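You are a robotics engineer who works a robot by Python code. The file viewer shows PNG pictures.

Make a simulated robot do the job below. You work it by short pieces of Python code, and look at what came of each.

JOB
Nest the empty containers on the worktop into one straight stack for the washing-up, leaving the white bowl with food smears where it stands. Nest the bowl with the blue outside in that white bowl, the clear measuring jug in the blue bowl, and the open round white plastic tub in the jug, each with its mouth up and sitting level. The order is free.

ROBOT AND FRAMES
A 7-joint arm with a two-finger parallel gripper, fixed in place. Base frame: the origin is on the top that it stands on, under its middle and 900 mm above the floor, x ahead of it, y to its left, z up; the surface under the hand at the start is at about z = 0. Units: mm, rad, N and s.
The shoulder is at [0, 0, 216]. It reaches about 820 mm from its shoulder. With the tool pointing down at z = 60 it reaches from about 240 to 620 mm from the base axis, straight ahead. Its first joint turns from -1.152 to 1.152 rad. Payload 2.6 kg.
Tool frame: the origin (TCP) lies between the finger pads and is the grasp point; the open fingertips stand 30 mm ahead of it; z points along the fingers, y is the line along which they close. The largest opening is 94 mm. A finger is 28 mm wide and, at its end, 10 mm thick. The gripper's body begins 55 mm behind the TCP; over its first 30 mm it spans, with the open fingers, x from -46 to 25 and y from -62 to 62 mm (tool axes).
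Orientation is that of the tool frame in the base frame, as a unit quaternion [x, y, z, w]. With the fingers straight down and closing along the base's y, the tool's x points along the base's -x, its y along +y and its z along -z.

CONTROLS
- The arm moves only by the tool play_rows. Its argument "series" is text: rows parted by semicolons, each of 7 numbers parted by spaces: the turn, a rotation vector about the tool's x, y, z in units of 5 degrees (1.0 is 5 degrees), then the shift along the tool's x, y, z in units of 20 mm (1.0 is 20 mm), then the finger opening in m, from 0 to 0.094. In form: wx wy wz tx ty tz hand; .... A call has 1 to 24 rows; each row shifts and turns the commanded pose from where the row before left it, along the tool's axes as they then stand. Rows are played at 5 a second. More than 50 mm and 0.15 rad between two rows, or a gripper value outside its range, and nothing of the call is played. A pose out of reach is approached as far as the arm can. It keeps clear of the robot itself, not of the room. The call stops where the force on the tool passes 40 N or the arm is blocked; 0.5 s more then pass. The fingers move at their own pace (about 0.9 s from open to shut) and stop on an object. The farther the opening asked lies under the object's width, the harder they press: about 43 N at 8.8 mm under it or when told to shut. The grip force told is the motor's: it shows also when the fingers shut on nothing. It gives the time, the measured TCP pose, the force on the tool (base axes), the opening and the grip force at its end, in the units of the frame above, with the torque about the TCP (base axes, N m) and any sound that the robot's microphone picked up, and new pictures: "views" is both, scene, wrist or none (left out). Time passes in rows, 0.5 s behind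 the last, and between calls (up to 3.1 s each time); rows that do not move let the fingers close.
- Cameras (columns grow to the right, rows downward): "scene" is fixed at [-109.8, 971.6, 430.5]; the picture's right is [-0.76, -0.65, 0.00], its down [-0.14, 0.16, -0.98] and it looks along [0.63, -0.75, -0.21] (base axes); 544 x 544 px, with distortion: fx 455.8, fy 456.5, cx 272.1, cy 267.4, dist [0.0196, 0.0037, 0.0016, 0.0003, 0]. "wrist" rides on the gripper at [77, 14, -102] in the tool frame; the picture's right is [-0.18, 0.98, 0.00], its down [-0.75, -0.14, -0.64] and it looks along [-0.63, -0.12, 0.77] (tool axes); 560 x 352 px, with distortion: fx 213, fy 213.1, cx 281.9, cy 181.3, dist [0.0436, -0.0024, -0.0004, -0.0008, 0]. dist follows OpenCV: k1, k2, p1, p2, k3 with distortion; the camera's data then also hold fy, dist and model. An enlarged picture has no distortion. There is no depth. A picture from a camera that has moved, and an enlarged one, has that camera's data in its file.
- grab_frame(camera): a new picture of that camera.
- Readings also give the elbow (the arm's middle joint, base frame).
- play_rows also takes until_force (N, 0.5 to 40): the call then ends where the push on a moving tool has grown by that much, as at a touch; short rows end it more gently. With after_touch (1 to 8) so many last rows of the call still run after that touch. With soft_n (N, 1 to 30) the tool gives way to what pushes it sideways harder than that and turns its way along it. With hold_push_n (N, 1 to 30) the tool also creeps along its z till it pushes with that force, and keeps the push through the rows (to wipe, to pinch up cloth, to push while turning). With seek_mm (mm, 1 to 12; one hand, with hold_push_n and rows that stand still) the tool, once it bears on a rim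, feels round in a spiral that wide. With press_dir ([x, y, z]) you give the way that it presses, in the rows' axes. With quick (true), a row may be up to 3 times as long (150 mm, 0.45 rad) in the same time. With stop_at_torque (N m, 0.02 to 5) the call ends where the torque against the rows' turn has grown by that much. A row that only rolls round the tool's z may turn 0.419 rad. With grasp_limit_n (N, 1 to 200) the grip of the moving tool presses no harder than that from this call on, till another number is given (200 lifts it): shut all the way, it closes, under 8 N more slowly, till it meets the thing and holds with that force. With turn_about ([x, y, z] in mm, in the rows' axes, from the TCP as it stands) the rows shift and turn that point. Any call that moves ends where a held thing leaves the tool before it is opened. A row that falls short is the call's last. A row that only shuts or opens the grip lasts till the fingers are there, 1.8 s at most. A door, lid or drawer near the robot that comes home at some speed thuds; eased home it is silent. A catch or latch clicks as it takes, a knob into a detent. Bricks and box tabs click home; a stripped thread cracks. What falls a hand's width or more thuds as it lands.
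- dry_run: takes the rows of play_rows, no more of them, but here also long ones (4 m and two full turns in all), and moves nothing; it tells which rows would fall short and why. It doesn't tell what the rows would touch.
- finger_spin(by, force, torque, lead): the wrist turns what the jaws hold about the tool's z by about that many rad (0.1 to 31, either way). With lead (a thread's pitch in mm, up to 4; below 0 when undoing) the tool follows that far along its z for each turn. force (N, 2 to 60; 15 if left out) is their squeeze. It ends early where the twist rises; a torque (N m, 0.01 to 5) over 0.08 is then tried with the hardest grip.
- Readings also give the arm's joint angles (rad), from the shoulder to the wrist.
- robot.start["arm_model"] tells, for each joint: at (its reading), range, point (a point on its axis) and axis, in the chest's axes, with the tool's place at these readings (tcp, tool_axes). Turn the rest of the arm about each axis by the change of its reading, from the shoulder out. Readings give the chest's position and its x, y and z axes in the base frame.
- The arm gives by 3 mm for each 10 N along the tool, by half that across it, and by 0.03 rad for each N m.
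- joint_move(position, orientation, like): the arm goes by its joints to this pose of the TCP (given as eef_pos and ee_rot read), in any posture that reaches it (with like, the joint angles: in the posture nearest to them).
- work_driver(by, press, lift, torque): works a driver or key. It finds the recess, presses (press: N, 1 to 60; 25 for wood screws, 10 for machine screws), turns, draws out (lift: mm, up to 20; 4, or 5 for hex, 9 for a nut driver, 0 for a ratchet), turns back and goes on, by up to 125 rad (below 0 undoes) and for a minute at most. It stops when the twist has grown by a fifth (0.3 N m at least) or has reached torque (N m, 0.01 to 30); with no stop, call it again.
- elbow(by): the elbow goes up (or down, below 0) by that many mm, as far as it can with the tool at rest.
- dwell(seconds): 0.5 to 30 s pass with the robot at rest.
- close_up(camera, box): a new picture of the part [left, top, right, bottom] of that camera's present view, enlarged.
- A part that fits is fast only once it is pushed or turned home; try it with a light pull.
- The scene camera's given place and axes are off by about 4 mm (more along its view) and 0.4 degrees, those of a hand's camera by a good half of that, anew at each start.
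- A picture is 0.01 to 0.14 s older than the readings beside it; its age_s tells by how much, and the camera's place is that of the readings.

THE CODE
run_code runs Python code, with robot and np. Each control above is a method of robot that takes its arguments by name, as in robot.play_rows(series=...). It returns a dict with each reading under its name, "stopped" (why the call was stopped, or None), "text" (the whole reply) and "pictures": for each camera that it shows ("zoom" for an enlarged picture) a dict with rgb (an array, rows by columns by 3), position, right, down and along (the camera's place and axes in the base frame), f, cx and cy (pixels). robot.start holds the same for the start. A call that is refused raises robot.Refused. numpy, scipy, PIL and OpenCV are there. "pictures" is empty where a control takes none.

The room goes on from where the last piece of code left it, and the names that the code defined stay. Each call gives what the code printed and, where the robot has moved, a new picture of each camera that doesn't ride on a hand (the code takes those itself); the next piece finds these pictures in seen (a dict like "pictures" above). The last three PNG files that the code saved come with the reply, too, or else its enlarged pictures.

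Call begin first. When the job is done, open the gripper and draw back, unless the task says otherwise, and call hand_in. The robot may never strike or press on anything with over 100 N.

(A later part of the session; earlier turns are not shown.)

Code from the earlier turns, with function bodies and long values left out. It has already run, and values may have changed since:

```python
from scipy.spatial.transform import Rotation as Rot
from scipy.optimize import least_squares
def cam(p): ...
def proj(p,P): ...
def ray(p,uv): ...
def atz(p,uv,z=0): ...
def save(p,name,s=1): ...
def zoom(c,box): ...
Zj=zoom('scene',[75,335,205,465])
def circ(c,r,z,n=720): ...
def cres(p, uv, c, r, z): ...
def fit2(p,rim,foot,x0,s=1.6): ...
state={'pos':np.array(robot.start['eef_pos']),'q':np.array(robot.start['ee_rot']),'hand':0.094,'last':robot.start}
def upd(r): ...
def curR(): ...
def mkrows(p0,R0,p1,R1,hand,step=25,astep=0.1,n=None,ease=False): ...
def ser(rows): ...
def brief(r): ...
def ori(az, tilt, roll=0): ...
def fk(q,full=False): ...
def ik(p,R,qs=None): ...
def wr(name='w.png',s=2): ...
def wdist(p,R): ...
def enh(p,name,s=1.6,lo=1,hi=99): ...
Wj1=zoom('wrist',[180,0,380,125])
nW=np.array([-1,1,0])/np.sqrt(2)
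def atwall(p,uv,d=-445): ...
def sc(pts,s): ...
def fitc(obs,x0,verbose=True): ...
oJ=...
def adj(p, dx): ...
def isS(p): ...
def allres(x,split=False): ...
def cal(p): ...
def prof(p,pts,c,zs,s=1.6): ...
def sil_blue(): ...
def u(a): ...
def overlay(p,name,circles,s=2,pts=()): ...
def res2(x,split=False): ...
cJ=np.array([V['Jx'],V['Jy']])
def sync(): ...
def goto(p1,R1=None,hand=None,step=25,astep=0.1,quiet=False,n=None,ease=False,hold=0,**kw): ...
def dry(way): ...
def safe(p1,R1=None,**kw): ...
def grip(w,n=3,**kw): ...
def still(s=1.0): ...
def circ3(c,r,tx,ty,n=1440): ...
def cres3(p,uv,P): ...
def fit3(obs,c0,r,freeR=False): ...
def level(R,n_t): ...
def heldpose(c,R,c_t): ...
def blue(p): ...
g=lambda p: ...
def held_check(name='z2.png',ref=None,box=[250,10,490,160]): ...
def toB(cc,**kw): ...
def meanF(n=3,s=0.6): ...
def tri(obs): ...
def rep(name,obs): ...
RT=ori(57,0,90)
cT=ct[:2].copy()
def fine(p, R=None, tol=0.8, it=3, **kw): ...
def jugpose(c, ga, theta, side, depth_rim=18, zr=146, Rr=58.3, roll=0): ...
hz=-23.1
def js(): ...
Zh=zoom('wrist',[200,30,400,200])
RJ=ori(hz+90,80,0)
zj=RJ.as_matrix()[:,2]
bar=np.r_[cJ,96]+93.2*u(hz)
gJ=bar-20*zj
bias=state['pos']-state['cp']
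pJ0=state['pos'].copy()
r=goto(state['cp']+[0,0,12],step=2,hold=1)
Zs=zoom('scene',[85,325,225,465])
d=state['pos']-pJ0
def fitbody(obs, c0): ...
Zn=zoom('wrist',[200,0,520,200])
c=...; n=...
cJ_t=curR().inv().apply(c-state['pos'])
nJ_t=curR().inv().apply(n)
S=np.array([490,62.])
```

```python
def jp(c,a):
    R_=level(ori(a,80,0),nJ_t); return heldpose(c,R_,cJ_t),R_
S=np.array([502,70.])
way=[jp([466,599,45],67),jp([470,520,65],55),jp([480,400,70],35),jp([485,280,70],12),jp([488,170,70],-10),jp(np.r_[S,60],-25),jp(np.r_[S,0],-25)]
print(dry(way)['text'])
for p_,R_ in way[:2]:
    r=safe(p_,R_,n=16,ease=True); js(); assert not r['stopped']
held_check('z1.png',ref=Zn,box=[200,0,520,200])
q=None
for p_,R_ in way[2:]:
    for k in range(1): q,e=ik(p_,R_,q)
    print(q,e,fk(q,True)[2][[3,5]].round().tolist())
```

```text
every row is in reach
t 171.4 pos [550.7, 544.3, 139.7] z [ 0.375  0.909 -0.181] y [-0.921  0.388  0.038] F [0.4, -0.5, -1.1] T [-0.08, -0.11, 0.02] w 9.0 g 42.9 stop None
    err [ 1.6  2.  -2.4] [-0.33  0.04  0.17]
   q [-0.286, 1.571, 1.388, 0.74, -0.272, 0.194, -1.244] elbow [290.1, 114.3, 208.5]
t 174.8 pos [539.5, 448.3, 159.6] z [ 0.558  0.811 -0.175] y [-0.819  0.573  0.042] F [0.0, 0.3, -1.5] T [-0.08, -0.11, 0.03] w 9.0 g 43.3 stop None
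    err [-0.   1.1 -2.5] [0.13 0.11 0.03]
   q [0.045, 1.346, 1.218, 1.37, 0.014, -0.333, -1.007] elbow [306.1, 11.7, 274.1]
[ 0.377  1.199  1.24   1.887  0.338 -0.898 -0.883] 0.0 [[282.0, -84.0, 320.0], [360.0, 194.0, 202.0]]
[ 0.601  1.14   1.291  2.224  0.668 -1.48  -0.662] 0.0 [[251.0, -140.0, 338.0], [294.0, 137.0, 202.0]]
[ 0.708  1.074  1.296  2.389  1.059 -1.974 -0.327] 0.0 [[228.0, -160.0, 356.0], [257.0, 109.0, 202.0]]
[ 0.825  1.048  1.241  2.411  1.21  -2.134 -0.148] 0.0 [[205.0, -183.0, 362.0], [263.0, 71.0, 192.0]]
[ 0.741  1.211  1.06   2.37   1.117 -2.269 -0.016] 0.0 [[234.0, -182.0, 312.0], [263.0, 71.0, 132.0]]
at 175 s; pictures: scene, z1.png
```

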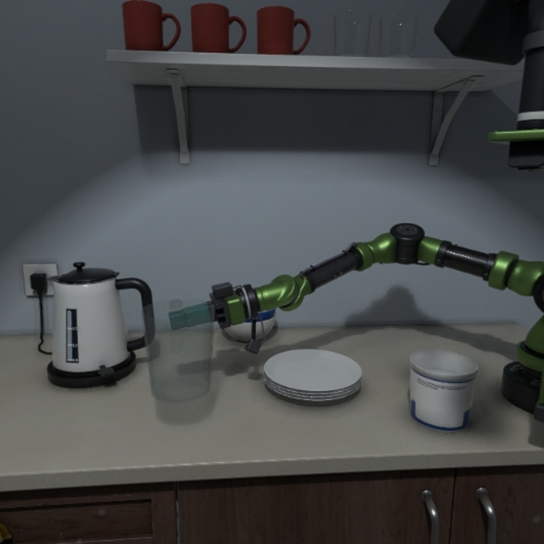

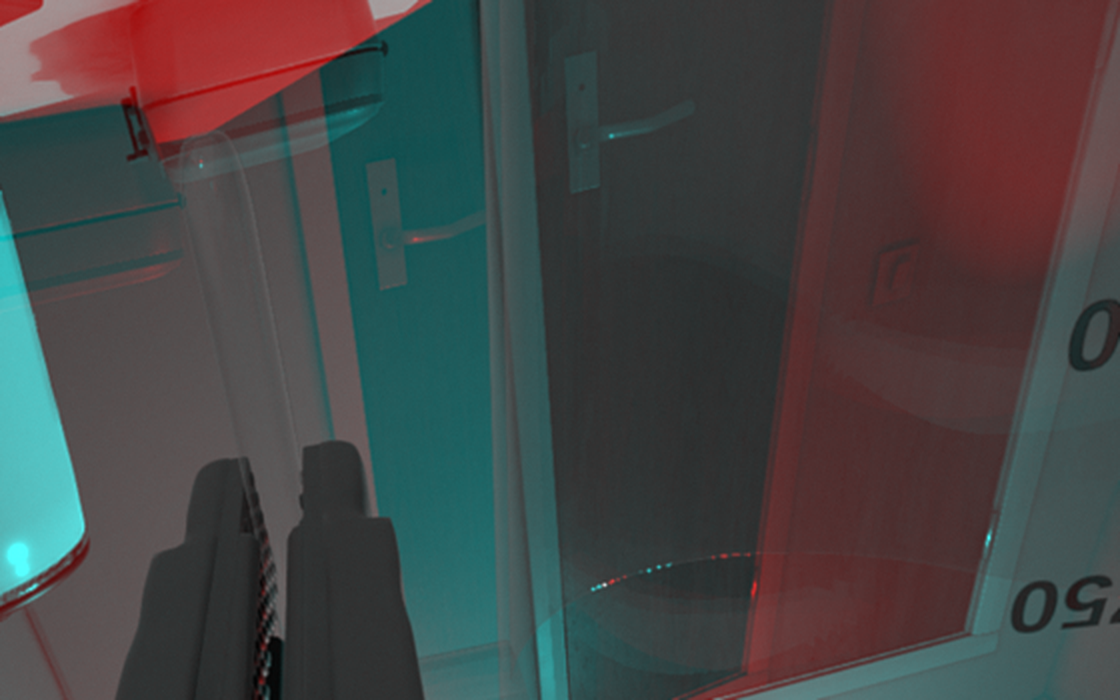

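```python
r=upd(robot.elbow(by=70)); brief(r); js()
print(dry(way[2:])['text'])
for p_,R_ in way[2:4]:
    r=safe(p_,R_,n=16); js(); assert not r['stopped']
r=still(0.6)
```

```text
t 176.2 pos [539.9, 448.2, 159.5] z [ 0.559  0.811 -0.173] y [-0.819  0.573  0.041] F [0.1, -0.6, -1.9] T [-0.11, -0.1, -0.02] w 9.0 g 43.2 stop None
   q [-0.112, 1.107, 0.815, 1.368, -0.417, -0.44, -0.134] elbow [278.0, 51.6, 335.2]
every row is in reach
t 179.8 pos [522.4, 307.9, 165.1] z [ 0.802  0.57  -0.18 ] y [-0.574  0.818  0.037] F [-0.4, 0.2, -1.3] T [-0.09, -0.07, 0.04] w 9.0 g 43.1 stop None
    err [ 2.   0.1 -2. ] [-0.29  0.13  0.04]
   q [0.038, 0.794, 0.679, 1.88, 0.164, -0.88, -0.166] elbow [237.2, 8.8, 418.7]
t 183.5 pos [487.6, 181.3, 165.5] z [ 0.962  0.213 -0.173] y [-0.21   0.977  0.037] F [0.4, 0.0, -1.1] T [-0.16, -0.04, -0.04] w 9.0 g 42.8 stop None
    err [ 1.4  1.9 -1.6] [-0.1  -0.19  0.11]
   q [0.119, 0.611, 0.63, 2.215, 0.632, -1.271, -0.059] elbow [198.3, -5.6, 457.4]
t 184.1 pos [487.6, 181.1, 165.2] z [ 0.962  0.213 -0.173] y [-0.21   0.977  0.037] F [0.7, 0.4, -1.3] T [-0.15, -0.03, -0.02] w 9.0 g 43.3 stop None
at 184 s; pictures: scene
```

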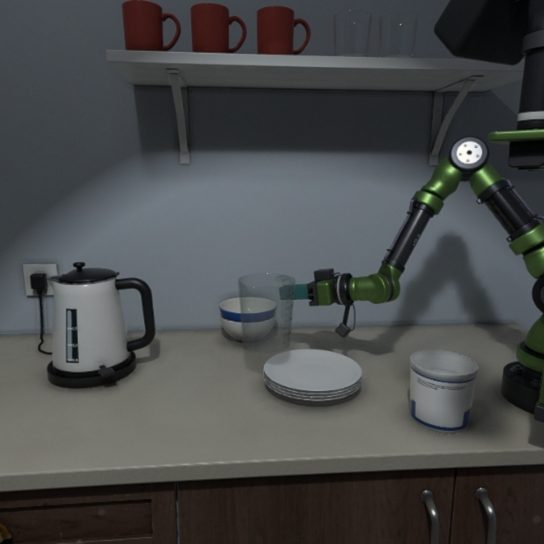

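```python
pe,Re=way[-1]; ze=Re.as_matrix()[:,2]
print(dry(way[4:]+[(pe-36*ze,Re),(pe-36*ze+[0,0,100],Re)])['text'])
for p_,R_ in way[4:6]+[jp(np.r_[S,15],-25)]:
    r=safe(p_,R_,n=16); js(); assert not r['stopped']
r=still(0.6)
cnow=state['pos']+curR().apply(cJ_t); print(cnow,curR().apply(nJ_t))
Zs=zoom('scene',[270,240,410,380]); overlay(Zs,'z2.png',[(cnow[:2],59,145.8+cnow[2]),(cnow[:2],50.5,cnow[2]+2)],1.6)
```

```text
every row is in reach
t 187.6 pos [453.0, 77.1, 165.0] z [ 0.971 -0.161 -0.174] y [0.17  0.985 0.039] F [-0.1, -0.9, -2.0] T [-0.15, 0.05, 0.03] w 9.0 g 42.8 stop None
    err [ 1.6  0.9 -2.1] [-0.04 -0.08  0.19]
   q [0.148, 0.515, 0.59, 2.384, 1.038, -1.518, 0.068] elbow [174.0, -13.0, 472.0]
t 191.2 pos [444.7, -12.7, 156.0] z [ 0.897 -0.405 -0.175] y [0.418 0.908 0.041] F [0.2, 0.8, -1.2] T [-0.12, 0.12, 0.0] w 9.0 g 42.6 stop None
    err [ 2.3 -1.6 -1.1] [ 0.07 -0.1   0.29]
   q [0.222, 0.52, 0.513, 2.407, 1.173, -1.595, 0.147] elbow [173.9, -25.5, 472.9]
t 194.9 pos [444.1, -11.1, 110.3] z [ 0.898 -0.404 -0.176] y [0.416 0.909 0.037] F [0.2, -0.7, -2.0] T [-0.1, 0.08, 0.04] w 9.0 g 42.5 stop None
    err [ 1.7 -0.  -1.8] [-0.13  0.1   0.39]
   q [0.185, 0.698, 0.464, 2.377, 1.178, -1.766, 0.274] elbow [216.1, -28.5, 437.5]
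t 195.5 pos [444.2, -11.0, 110.1] z [ 0.899 -0.4   -0.177] y [0.412 0.91  0.038] F [-0.2, 0.3, -1.4] T [-0.11, 0.06, 0.01] w 9.0 g 43.7 stop None
[502.78008285  70.69401664  12.83623516] [1.32994963e-03 5.07798934e-04 9.99998987e-01]
at 195 s; pictures: scene, z2.png
```

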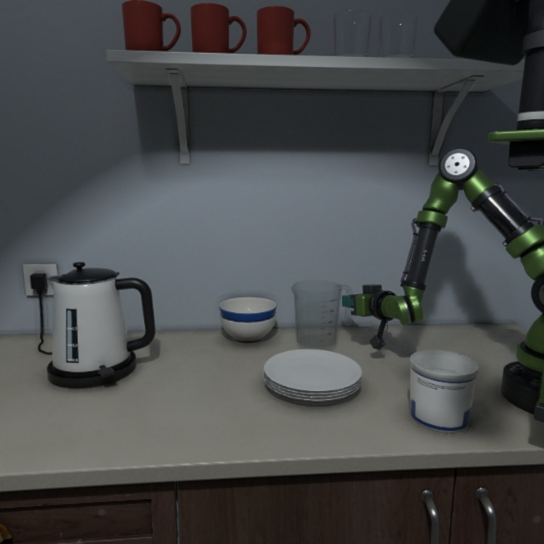

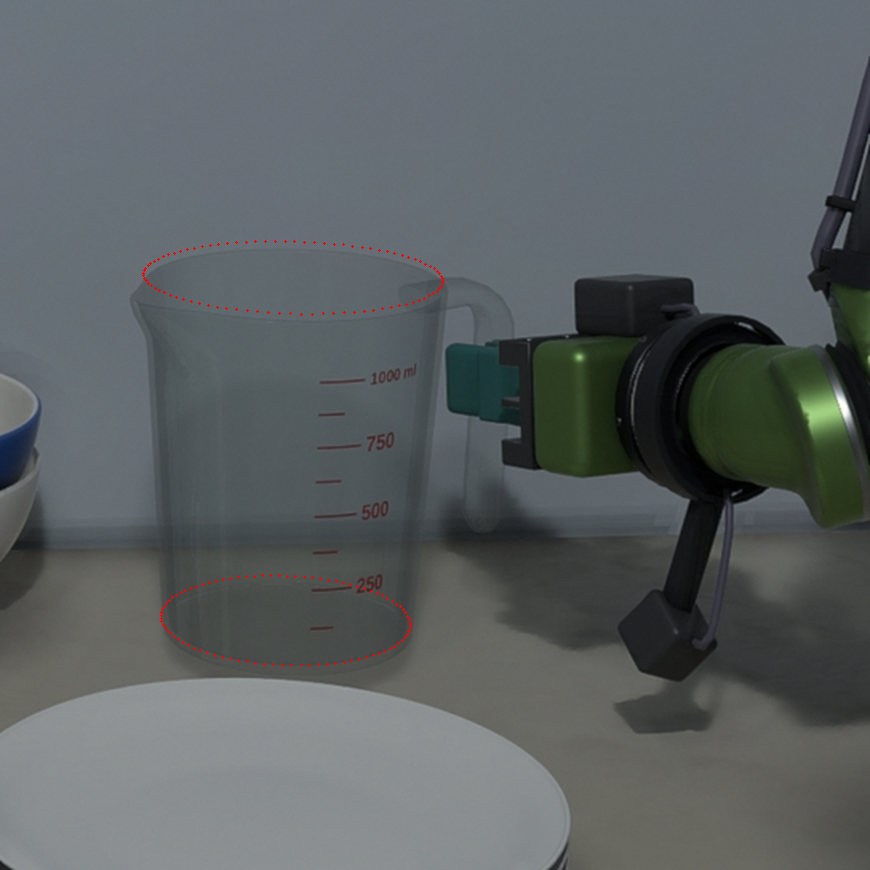

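```python
r=goto(state['cp']+[0,0,-18],step=1.0,until_force=2.0)
F,T=meanF(2)
cnow=state['pos']+curR().apply(cJ_t); print(cnow)
assert cnow[2]<5
r=grip(0.032,4)
r=still(0.6)
ze=state['cR'].as_matrix()[:,2]
r=safe(state['cp']-36*ze,step=4,until_force=2.0); js()
r=still(0.6)
Zs=zoom('scene',[270,240,410,380]); overlay(Zs,'z2.png',[(cnow[:2],59,145.8),(cnow[:2],50.5,2)],1.6)
Z=wr('z1.png')
```

```text
t 198.7 pos [444.0, -10.7, 98.7] z [ 0.898 -0.406 -0.173] y [0.418 0.908 0.039] F [-0.3, 0.3, 0.6] T [-0.06, 0.02, 0.0] w 9.0 g 43.1 stop stopped in row 13: the force on the tool changed by as much as was asked; the commanded pose now lies on the row's line, as far along as the tool got
    err [1.6 0.4 4.6] [-0.1  -0.14  0.28]
pos [444.  -10.7  98.7] F [ 0.15 -0.2   0.4 ] T [-0.06  0.03 -0.02] w 9.0
[503.43567136  70.5156315    1.55474493]
t 201.2 pos [444.0, -10.7, 98.6] z [ 0.898 -0.406 -0.173] y [0.418 0.908 0.039] F [0.4, -0.3, 0.1] T [-0.02, 0.01, -0.02] w 32.1 g 0.1 stop None
t 201.8 pos [444.0, -10.7, 98.7] z [ 0.898 -0.406 -0.173] y [0.418 0.908 0.039] F [-0.3, 0.3, -0.5] T [0.0, 0.04, -0.02] w 32.1 g 0.0 stop None
t 204.2 pos [411.7, 5.4, 105.7] z [ 0.898 -0.402 -0.177] y [0.415 0.909 0.041] F [-0.1, -1.1, 0.2] T [0.02, 0.01, -0.02] w 32.1 g 0.0 stop None
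    err [0.  1.5 0.8] [0.22 0.19 0.17]
   q [0.103, 0.707, 0.464, 2.461, 1.311, -1.897, 0.405] elbow [220.1, -9.8, 436.6]
t 204.8 pos [411.8, 5.3, 105.6] z [ 0.899 -0.403 -0.174] y [0.415 0.909 0.039] F [0.3, 0.0, -0.5] T [0.0, -0.01, 0.0] w 32.1 g 0.0 stop None
at 205 s; pictures: scene, z2.png, z1.png
```

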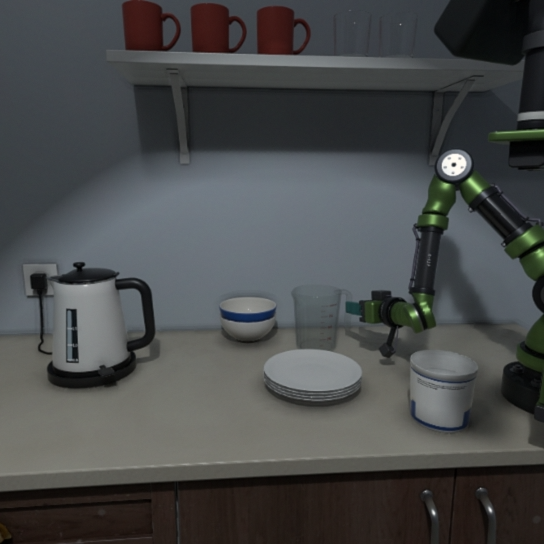

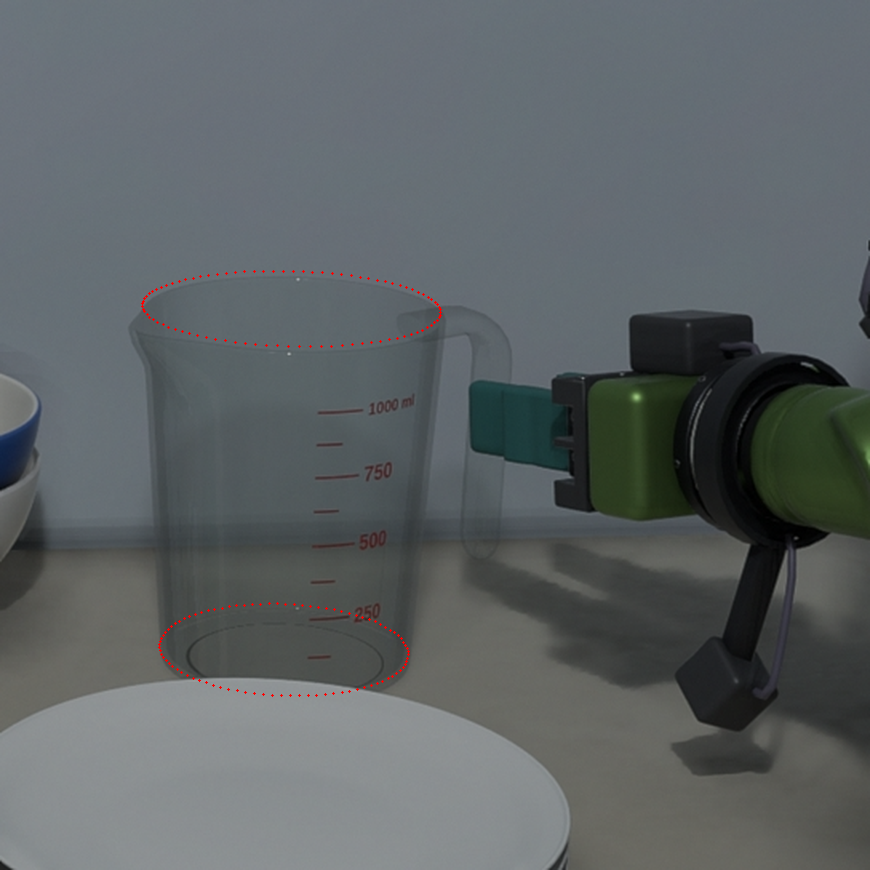

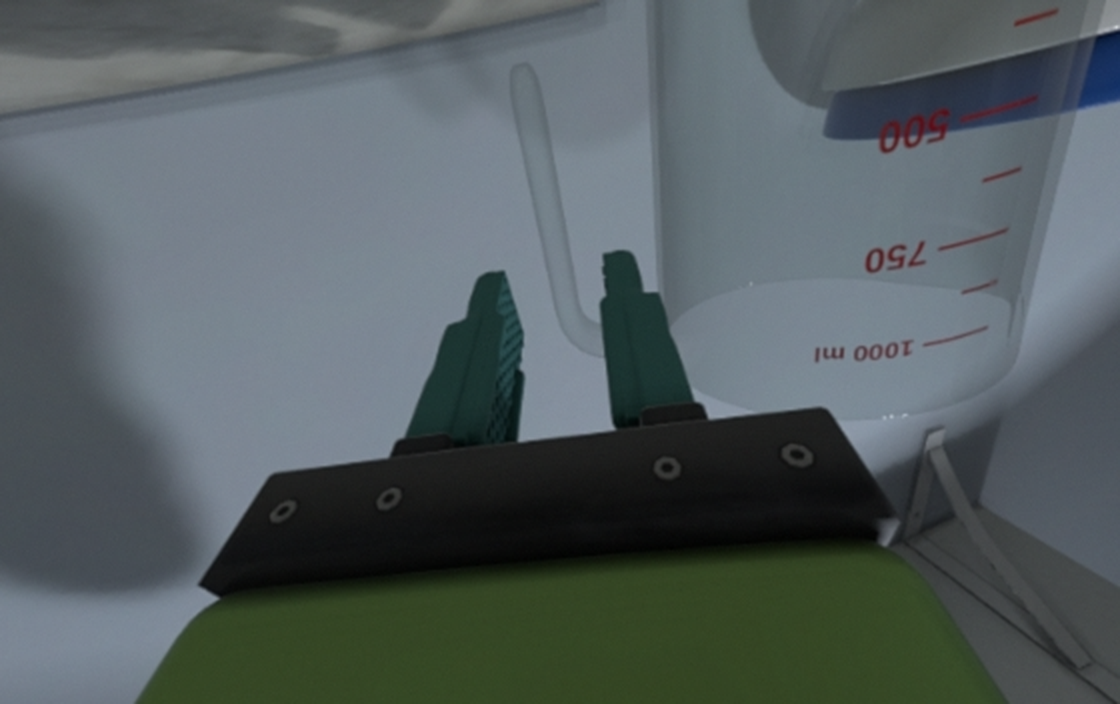

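```python
sync()
RS=ori(8,0,90)
way=[([408,8,220],ori(-22,68,0)),([410,30,280],ori(-5,30,20)),([470,65,260],ori(8,3,70)),([502,73,235],RS)]
print(dry(way)['text'])
for p_,R_ in way:
    r=safe(p_,R_,step=15,astep=0.08); js(); assert not r['stopped']
r=grip(0.0735,3)
r=still(0.6)
Wj3=zoom('wrist',[160,0,410,190]); enh(Wj3,'z1.png',2)
Zj3=zoom('scene',[270,240,390,360]); enh(Zj3,'z2.png',1.6)
```

```text
every row is in reach
t 206.8 pos [409.9, 8.1, 222.0] z [ 0.862 -0.345 -0.371] y [ 0.37   0.929 -0.003] F [-0.8, -1.5, -0.1] T [-0.02, -0.05, 0.04] w 32.1 g 0.0 stop None
    err [1.9 0.1 2. ] [-0.26 -0.11  0.28]
   q [0.298, 0.045, 0.625, 2.454, 1.3, -0.909, -0.387] elbow [40.2, 4.3, 526.1]
t 211.9 pos [411.3, 29.5, 280.0] z [ 0.497 -0.045 -0.867] y [0.377 0.91  0.169] F [0.4, -0.8, -0.5] T [0.02, -0.01, 0.0] w 32.1 g 0.0 stop None
    err [ 1.3 -0.5  0. ] [-0.07  0.08 -0.01]
   q [0.935, 1.248, 2.143, 1.95, 2.381, -2.199, -0.857] elbow [192.1, -217.8, 330.1]
t 214.4 pos [470.6, 64.1, 261.0] z [ 0.052  0.008 -0.999] y [0.885 0.463 0.05 ] F [-0.3, 0.1, -0.5] T [0.03, 0.01, -0.01] w 32.1 g 0.2 stop None
    err [ 0.6 -0.9  1. ] [ 0.08  0.   -0.42]
   q [0.616, 1.03, 1.679, 1.309, 2.813, -2.183, -0.511] elbow [233.0, -130.5, 377.7]
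t 215.8 pos [502.9, 72.0, 233.8] z [ 0.003 -0.003 -1.   ] y [0.991 0.137 0.003] F [-1.1, -0.5, -0.3] T [-0.01, -0.01, 0.01] w 32.1 g 0.0 stop None
    err [ 0.9 -1.  -1.2] [-0.15 -0.17 -0.13]
   q [0.48, 1.044, 1.51, 1.136, 2.822, -2.152, -0.279] elbow [251.5, -100.5, 367.6]
t 217.5 pos [502.8, 71.8, 233.9] z [ 0.  0. -1.] y [0.991 0.134 0.   ] F [-1.5, -0.1, 0.7] T [0.02, 0.0, 0.0] w 72.9 g 0.1 stop None
t 218.1 pos [502.8, 71.8, 233.9] z [ 0.  0. -1.] y [0.991 0.134 0.   ] F [-0.9, 0.2, -0.3] T [-0.03, -0.01, -0.05] w 72.9 g 0.0 stop None
at 218 s; pictures: scene, z1.png, z2.png
```

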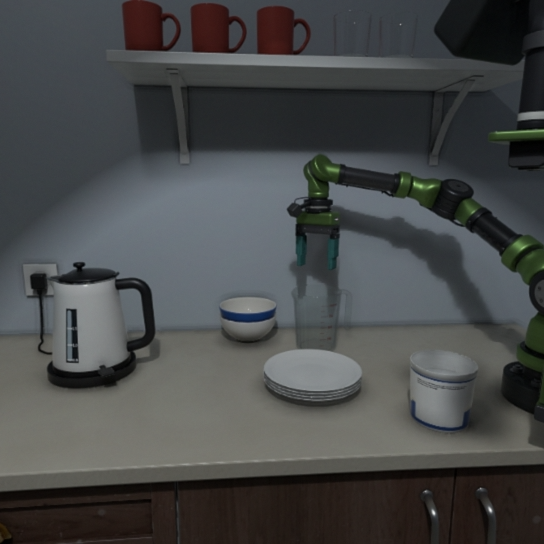

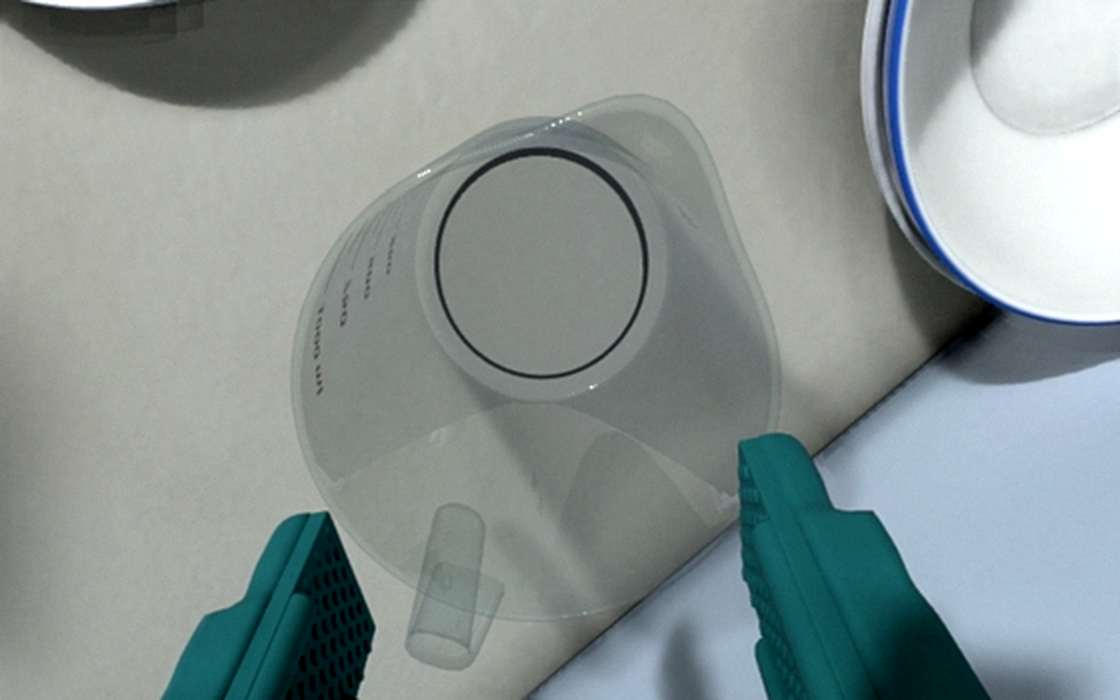

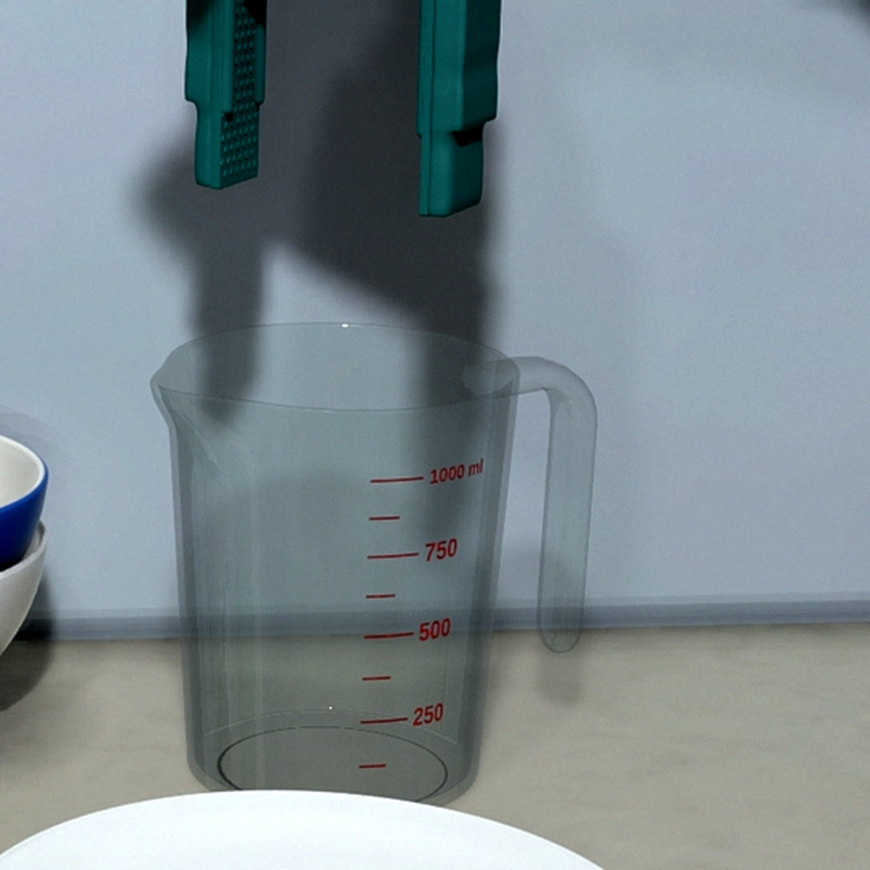

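```python
c,n=fitbody([(Wj3,sc([(296,375),(315,280),(360,215),(425,172),(310,470),(380,560),(500,614),(590,613),(774,370),(765,310)],2),59,145.8),
             (Wj3,sc([(437,265),(540,151),(646,262),(543,377),(468,185),(615,343)],2),40.1,0.5),
             (Zj3,sc([(185,345),(260,327),(345,324),(450,338),(517,368),(440,404),(360,410),(260,404)],1.6),59,145.8),
             (Zj3,sc([(220,765),(260,735),(335,727),(410,743),(447,775)],1.6),40.1,0.5)],[502,72,0])
c2,n2=fitbody([(Wj3,sc([(296,375),(315,280),(360,215),(425,172),(310,470),(380,560),(500,614),(590,613),(774,370),(765,310)],2),59,145.8),
             (Wj3,sc([(437,265),(540,151),(646,262),(543,377),(468,185),(615,343)],2),40.1,0.5)],[502,72,0])
cS=c[:2].copy(); cS2=c2.copy()
way=[([430,150,290],ori(20,0,80)),([300,270,320],ori(42,0,80))]
print(dry(way)['text'])
q=None
for p_,R_ in way:
    q,e=ik(p_,R_,q); print(q,e,fk(q,True)[2][[3,5]].round().tolist())
qa=q; qb,e=ik(*way[-1],[-0.628,0.242,-0.021,1.677,-0.411,1.449,1.097]); print(qb,e)
for t in np.linspace(0,1,9):
    p_,R_,pts=fk(qa*(1-t)+qb*t,True); print(p_.round(),pts[3].round(),pts[5].round())
```

```text
base [501.   69.9  -2.4] normal [ 0.002 -0.001  1.   ] tilt 0.12 rms 0.74
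base [500.7  69.5  -1.5] normal [0.004 0.004 1.   ] tilt 0.29 rms 0.34
would fall short: row 1, 2 (row 1: joint 5 at its end (1 is at the shoulder); short by 61.0 mm and 0.192 rad; another posture of the arm reaches the last pose)
[ 0.448  1.065  1.829  1.351  2.862 -2.346 -0.186] 14.72 [[254.0, -92.0, 372.0], [419.0, 146.0, 484.0]]
[ 0.244  0.988  1.948  1.578  2.862 -2.215 -0.173] 34.0 [[252.0, -37.0, 394.0], [282.0, 253.0, 504.0]]
[-0.698  0.212  0.045  1.424 -0.581  1.82   0.834] 0.0
[304. 274. 306.] [252. -37. 394.] [282. 253. 504.]
[346. 348. 285.] [241.  -3. 413.] [277. 301. 466.]
[391. 418. 298.] [224.  25. 431.] [274. 332. 435.]
[403. 481. 335.] [202.  48. 447.] [276. 349. 415.]
[370. 525. 359.] [178.  64. 463.] [281. 353. 409.]
[321. 530. 345.] [151.  74. 477.] [288. 347. 418.]
[294. 481. 309.] [124.  76. 491.] [295. 332. 442.]
[296. 385. 294.] [ 96.  71. 503.] [299. 306. 478.]
[300. 270. 320.] [ 70.  60. 513.] [300. 270. 520.]
at 218 s; pictures: scene
```

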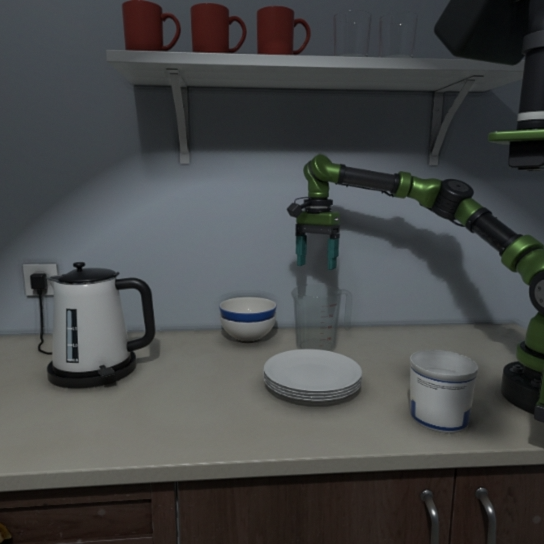

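```python
for p_,R_ in [([490,100,290],ori(10,12,85)),([470,140,300],ori(15,20,80)),([480,180,320],ori(25,30,70)),([450,220,330],ori(35,35,60))]:
    print(p_,dry([(p_,R_)])['text'],ik(p_,R_))
```

```text
[490, 100, 290] every row is in reach (array([ 0.55 ,  0.972,  1.682,  1.271,  2.684, -2.04 , -0.341]), 0.0)
[470, 140, 300] every row is in reach (array([ 0.57 ,  1.006,  1.826,  1.443,  2.518, -1.949, -0.38 ]), 0.0)
[480, 180, 320] every row is in reach (array([ 0.504,  1.106,  1.957,  1.468,  2.301, -1.883, -0.667]), 0.0)
[450, 220, 330] every row is in reach (array([ 0.452,  1.193,  2.084,  1.572,  2.22 , -1.893, -0.864]), 0.0)
at 218 s; pictures: scene
```

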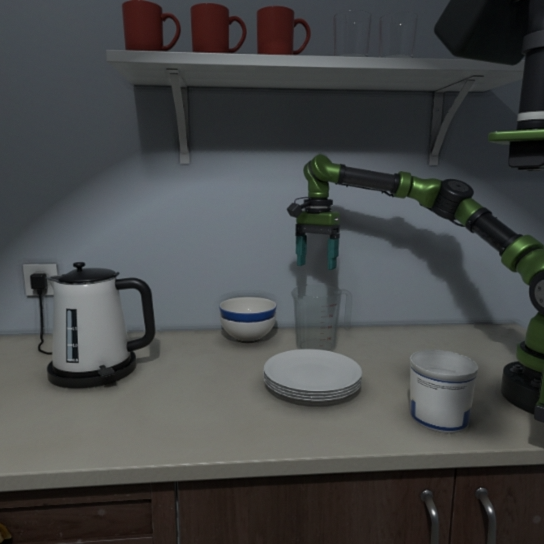

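```python
r=safe([490,100,290],ori(10,12,85),step=15,hand=0.055); js()
r=safe([450,220,330],ori(35,35,60),step=15,astep=0.06); js()
qa=np.array(state['last']['joint angles'])
pT,RT2=np.array([380,330,340.]),ori(42,30,70)
qb,e=ik(pT,RT2,[-0.698,0.212,0.045,1.424,-0.581,1.2,0.834]); print(qb,e)
for t in np.linspace(0,1,9):
    p_,R_,pts=fk(qa*(1-t)+qb*t,True); print(p_.round(),(p_+R_.apply([77,14,-102])).round(),pts[3].round(),pts[5].round(),round(pts[3]@nW))
```

```text
t 219.5 pos [490.0, 100.3, 289.7] z [ 0.205  0.028 -0.978] y [0.945 0.255 0.205] F [-0.2, 0.5, 0.1] T [0.01, -0.01, 0.0] w 55.0 g 0.0 stop None
    err [ 0.   0.3 -0.3] [-0.44  0.   -0.1 ]
   q [0.546, 0.953, 1.653, 1.267, 2.693, -2.018, -0.363] elbow [231.7, -106.9, 398.8]
t 223.2 pos [451.3, 219.3, 330.1] z [ 0.471  0.328 -0.819] y [0.294 0.817 0.496] F [-0.5, 0.0, 0.0] T [-0.01, -0.03, 0.02] w 55.0 g 0.0 stop None
    err [ 1.3 -0.7  0.1] [-0.1  -0.09  0.  ]
   q [0.478, 1.148, 2.039, 1.569, 2.232, -1.817, -0.908] elbow [258.5, -108.0, 354.7]
[-0.651  0.211  0.075  1.447 -0.317  1.125  0.907] 0.0
[452. 220. 330.] [344. 234. 398.] [ 258. -106.  354.] [358. 154. 493.] -258
[480. 294. 319.] [367. 320. 375.] [257. -62. 380.] [351. 225. 456.] -226
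[493. 363. 326.] [372. 383. 365.] [247. -21. 404.] [341. 275. 422.] -190
[481. 426. 339.] [355. 424. 363.] [228.  14. 427.] [332. 306. 398.] -152
[448. 474. 345.] [324. 443. 362.] [203.  41. 448.] [327. 321. 390.] -114
[409. 493. 337.] [295. 440. 361.] [173.  60. 467.] [324. 323. 399.] -80
[383. 475. 322.] [277. 419. 369.] [139.  69. 485.] [320. 315. 425.] -50
[377. 418. 319.] [274. 387. 389.] [105.  68. 500.] [315. 295. 465.] -26
[380. 330. 340.] [282. 346. 422.] [ 72.  57. 513.] [306. 263. 513.] -11
at 223 s; pictures: scene
```

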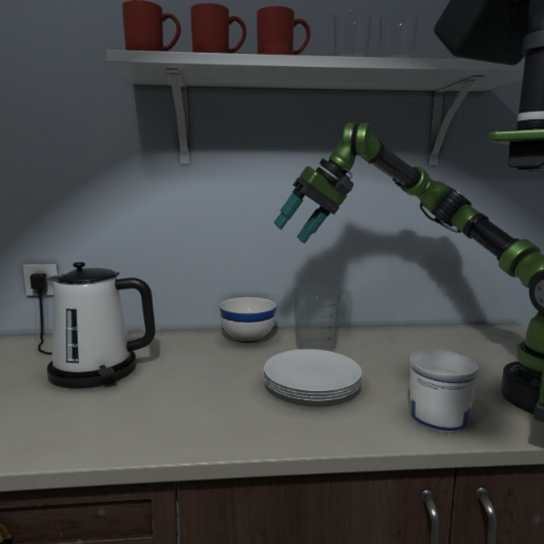

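```python
r=upd(robot.joint_move(position=list(map(float,pT)),orientation=list(map(float,RT2.as_quat())),like=list(map(float,qb)))); brief(r); js()
r=still(0.6); sync()
way=[([240,260,270],ori(50,8,85)),([138.5,208.5,170],RT)]
print(dry(way)['text'])
for p_,R_ in way:
    r=safe(p_,R_,step=20,astep=0.08); js(); assert not r['stopped']
r=still(0.6)
Zn=zoom('wrist',[170,20,400,200]); overlay(Zn,'z1.png',[(cT,55,105)],2)
Zs=zoom('scene',[385,320,505,440]); overlay(Zs,'z2.png',[(cT,55,105)],1.6)
```

```text
t 228.2 pos [380.1, 329.5, 339.8] z [ 0.372  0.333 -0.866] y [0.378 0.798 0.469] F [-0.8, 0.1, 0.8] T [-0.01, -0.01, -0.01] w 55.0 g 0.0 stop None
   q [-0.606, 0.213, 0.131, 1.449, -0.337, 1.122, 0.923] elbow [75.2, 54.0, 514.1]
t 228.8 pos [379.9, 329.4, 339.8] z [ 0.372  0.333 -0.866] y [0.378 0.798 0.469] F [0.8, -0.2, -1.0] T [0.02, -0.01, 0.03] w 55.0 g 0.0 stop None
every row is in reach
t 231.0 pos [240.7, 259.7, 270.3] z [ 0.095  0.108 -0.99 ] y [0.567 0.811 0.143] F [-0.7, 0.5, -0.4] T [0.0, -0.01, -0.02] w 55.0 g 0.1 stop None
    err [ 0.7 -0.3  0.3] [ 0.09 -0.31 -0.03]
   q [-0.649, -0.028, 0.169, 1.88, -0.372, 1.353, 1.045] elbow [12.2, 16.9, 528.1]
t 233.1 pos [139.5, 207.5, 170.2] z [-0.001  0.002 -1.   ] y [0.543 0.84  0.001] F [-0.4, 0.4, 0.5] T [-0.01, 0.03, -0.01] w 55.0 g 0.0 stop None
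    err [ 1.  -1.   0.2] [0.14 0.08 0.12]
   q [-0.703, -0.154, 0.253, 2.337, -0.251, 1.115, 1.196] elbow [-22.2, -9.3, 523.4]
t 233.7 pos [139.8, 207.6, 170.4] z [-0.004  0.001 -1.   ] y [ 0.543  0.84  -0.001] F [-0.7, 0.3, -0.3] T [0.01, -0.02, -0.04] w 55.0 g 0.0 stop None
at 234 s; pictures: scene, z1.png, z2.png
```

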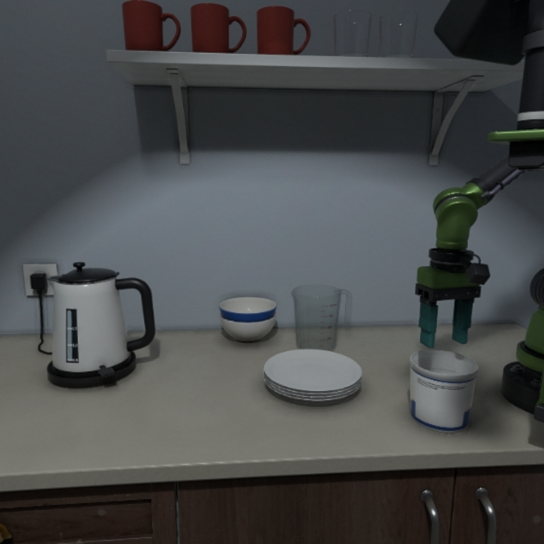

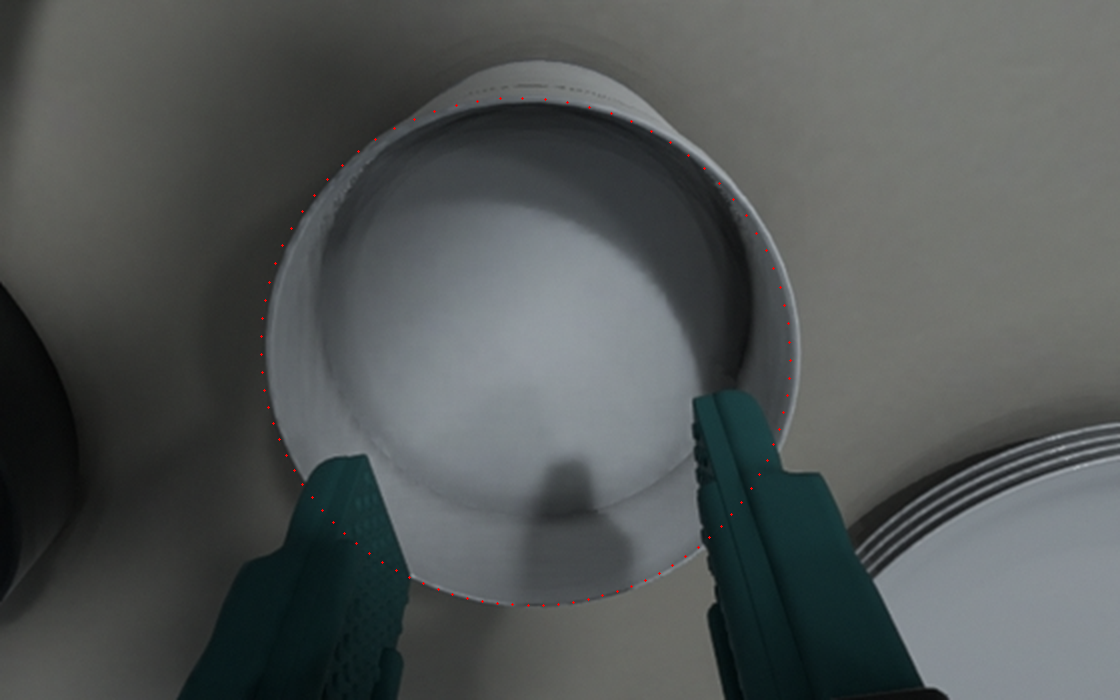

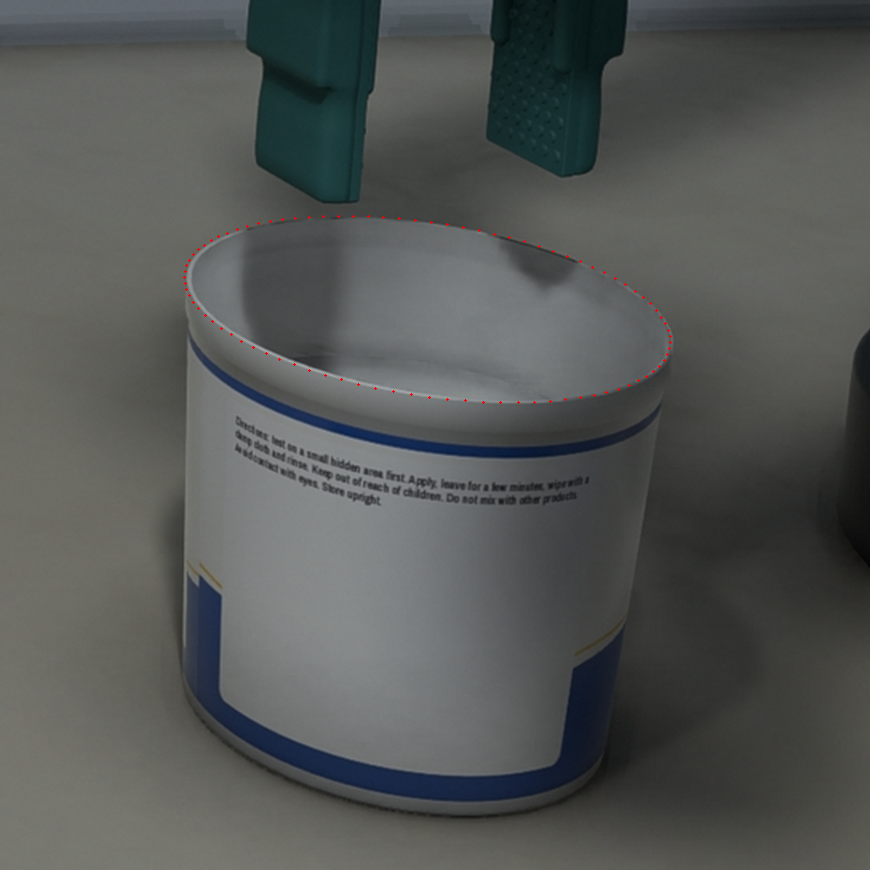

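```python
cT=np.array([139.0,209.2])
bias=state['pos']-state['cp']
r=safe(np.r_[cT,97.5]-bias,RT,step=4,until_force=2.0,hold=1); assert not r['stopped']
r=grip(0.066,3)
r=grip(0.074,4)
r=still(0.6)
pT0=state['pos'].copy(); RT0=curR()
Zref=zoom('wrist',[160,40,400,190])
r=goto(state['cp']+[0,0,25],step=3)
r=still(1.5)
held_check('z1.png',box=[160,40,400,190])
Zs=zoom('scene',[385,310,505,430]); d=state['pos']-pT0; overlay(Zs,'z2.png',[(cT+d[:2],55,105+d[2]),(cT+d[:2],49.3,d[2])],1.6)
```

```text
t 237.8 pos [138.1, 209.6, 96.9] z [-0.004  0.001 -1.   ] y [ 0.543  0.84  -0.001] F [-0.3, 0.5, 0.0] T [0.01, 0.05, -0.01] w 55.0 g 0.2 stop None
    err [ 0.4 -0.5 -0.2] [0.07 0.22 0.12]
t 239.0 pos [138.1, 209.6, 96.9] z [-0.004  0.001 -1.   ] y [ 0.543  0.84  -0.001] F [-0.2, 0.7, -0.3] T [0.03, 0.03, -0.01] w 65.6 g 0.0 stop None
t 244.8 pos [138.1, 209.6, 96.8] z [-0.004  0.001 -1.   ] y [ 0.543  0.84  -0.001] F [0.2, 0.7, -1.1] T [-0.01, 0.02, 0.03] w 69.5 g 0.0 stop None
t 245.4 pos [138.1, 209.6, 96.8] z [-0.004  0.001 -1.   ] y [ 0.543  0.84  -0.001] F [0.7, -0.5, 0.4] T [-0.03, 0.01, 0.01] w 69.5 g 0.1 stop None
t 247.6 pos [138.9, 209.5, 123.1] z [-0.004  0.001 -1.   ] y [ 0.543  0.84  -0.001] F [1.0, 0.1, -0.5] T [-0.03, -0.02, 0.01] w 69.6 g 0.1 stop None
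    err [ 1.2 -0.6  1. ] [0.07 0.22 0.12]
t 249.1 pos [138.9, 209.6, 122.9] z [-0.004  0.001 -1.   ] y [ 0.543  0.84  -0.001] F [0.7, 0.5, -0.3] T [0.0, 0.03, -0.03] w 69.6 g 0.1 stop None
at 249 s; pictures: scene, z1.png, z2.png
```

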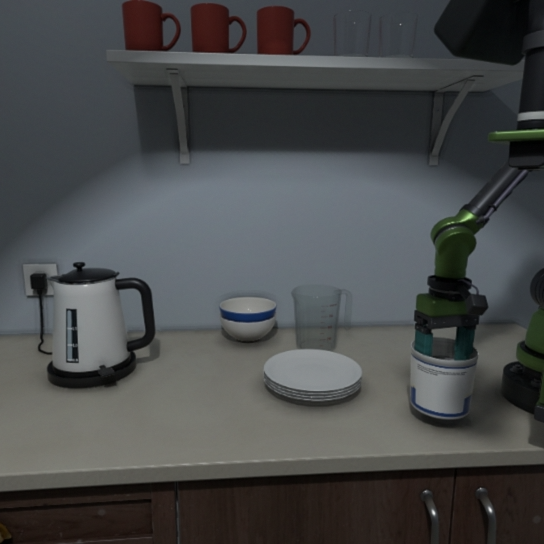

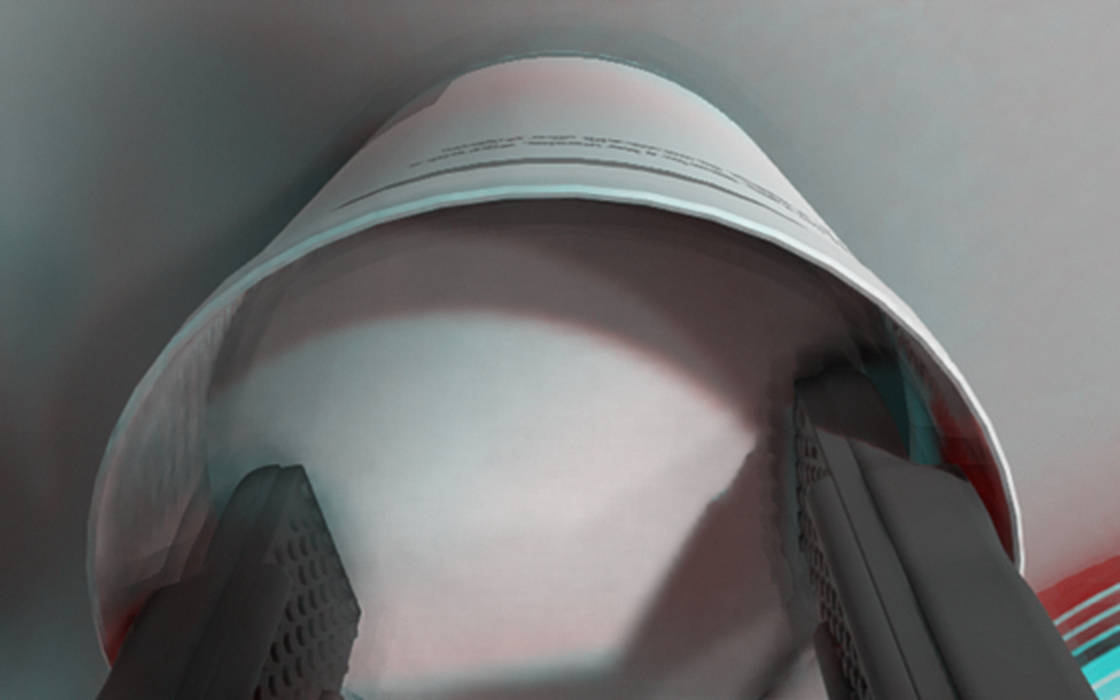

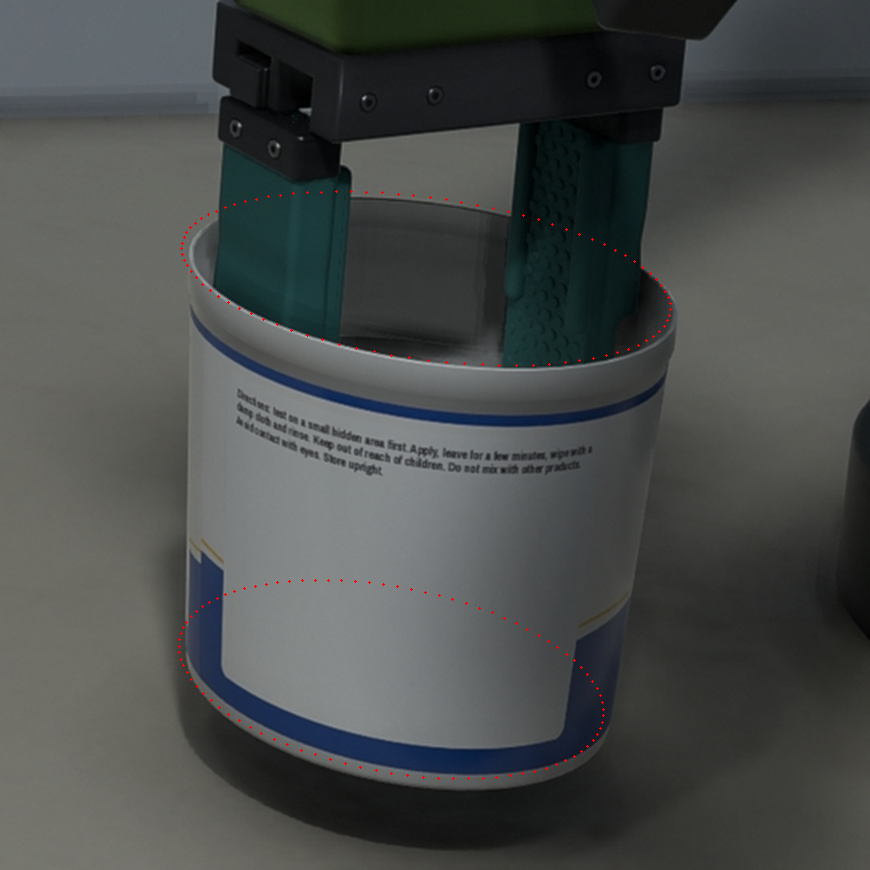

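```python
way=[([145,205,155],RT),([280,120,165],ori(25,0,90)),([365,85,260],ori(13,0,90)),([cS[0],cS[1],260],RS)]
print(dry(way)['text'])
for p_,R_ in way:
    r=safe(p_,R_,n=8 if p_[0]<150 else 20,ease=True); js(); assert not r['stopped']
    assert abs(r['width']-69.6)<1.5
r=still(0.6)
held_check('z3.png',box=[160,40,400,190])
Zn=zoom('wrist',[160,0,410,190]); enh(Zn,'z1.png',2)
Zs=zoom('scene',[260,220,390,350]); enh(Zs,'z2.png',1.6)
```

```text
every row is in reach
t 250.8 pos [145.0, 204.1, 155.8] z [-0.004  0.001 -1.   ] y [ 0.543  0.84  -0.001] F [1.0, -1.2, -0.7] T [-0.01, -0.01, -0.01] w 69.6 g 0.1 stop None
    err [ 0.  -0.9  0.8] [0.07 0.22 0.12]
   q [-0.681, -0.126, 0.255, 2.367, -0.236, 1.047, 1.199] elbow [-12.1, -1.3, 525.9]
t 255.1 pos [279.4, 119.1, 166.6] z [ 0.     0.004 -1.   ] y [0.906 0.424 0.002] F [0.0, 0.4, -0.8] T [-0.01, -0.01, 0.02] w 69.6 g 0.1 stop None
    err [-0.6 -0.9  1.6] [ 0.25 -0.03  0.07]
   q [-0.4, 0.03, -0.002, 2.166, -0.293, 1.107, 1.227] elbow [31.6, 11.8, 523.4]
t 259.3 pos [364.2, 85.6, 260.5] z [-0.     0.003 -1.   ] y [0.973 0.232 0.   ] F [-0.8, 0.4, 0.2] T [0.02, 0.02, -0.02] w 69.6 g 0.0 stop None
    err [-0.8  0.6  0.5] [0.16 0.02 0.4 ]
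   q [-0.305, 0.134, -0.086, 1.716, -0.435, 1.539, 1.103] elbow [68.1, 15.6, 520.2]
t 263.6 pos [500.1, 70.5, 261.0] z [-0.     0.003 -1.   ] y [0.989 0.145 0.   ] F [0.1, 0.1, -0.6] T [-0.01, -0.01, 0.01] w 69.6 g 0.1 stop None
    err [-0.9  0.6  1. ] [0.16 0.01 0.35]
   q [-0.255, 0.593, -0.208, 1.066, -0.445, 1.803, 0.934] elbow [191.4, 43.0, 455.1]
t 264.2 pos [500.0, 70.5, 261.1] z [ 0.001  0.002 -1.   ] y [0.989 0.145 0.002] F [-0.4, 0.5, -0.8] T [-0.03, -0.01, 0.0] w 69.6 g 0.0 stop None
at 264 s; pictures: scene, z3.png, z1.png, z2.png
```

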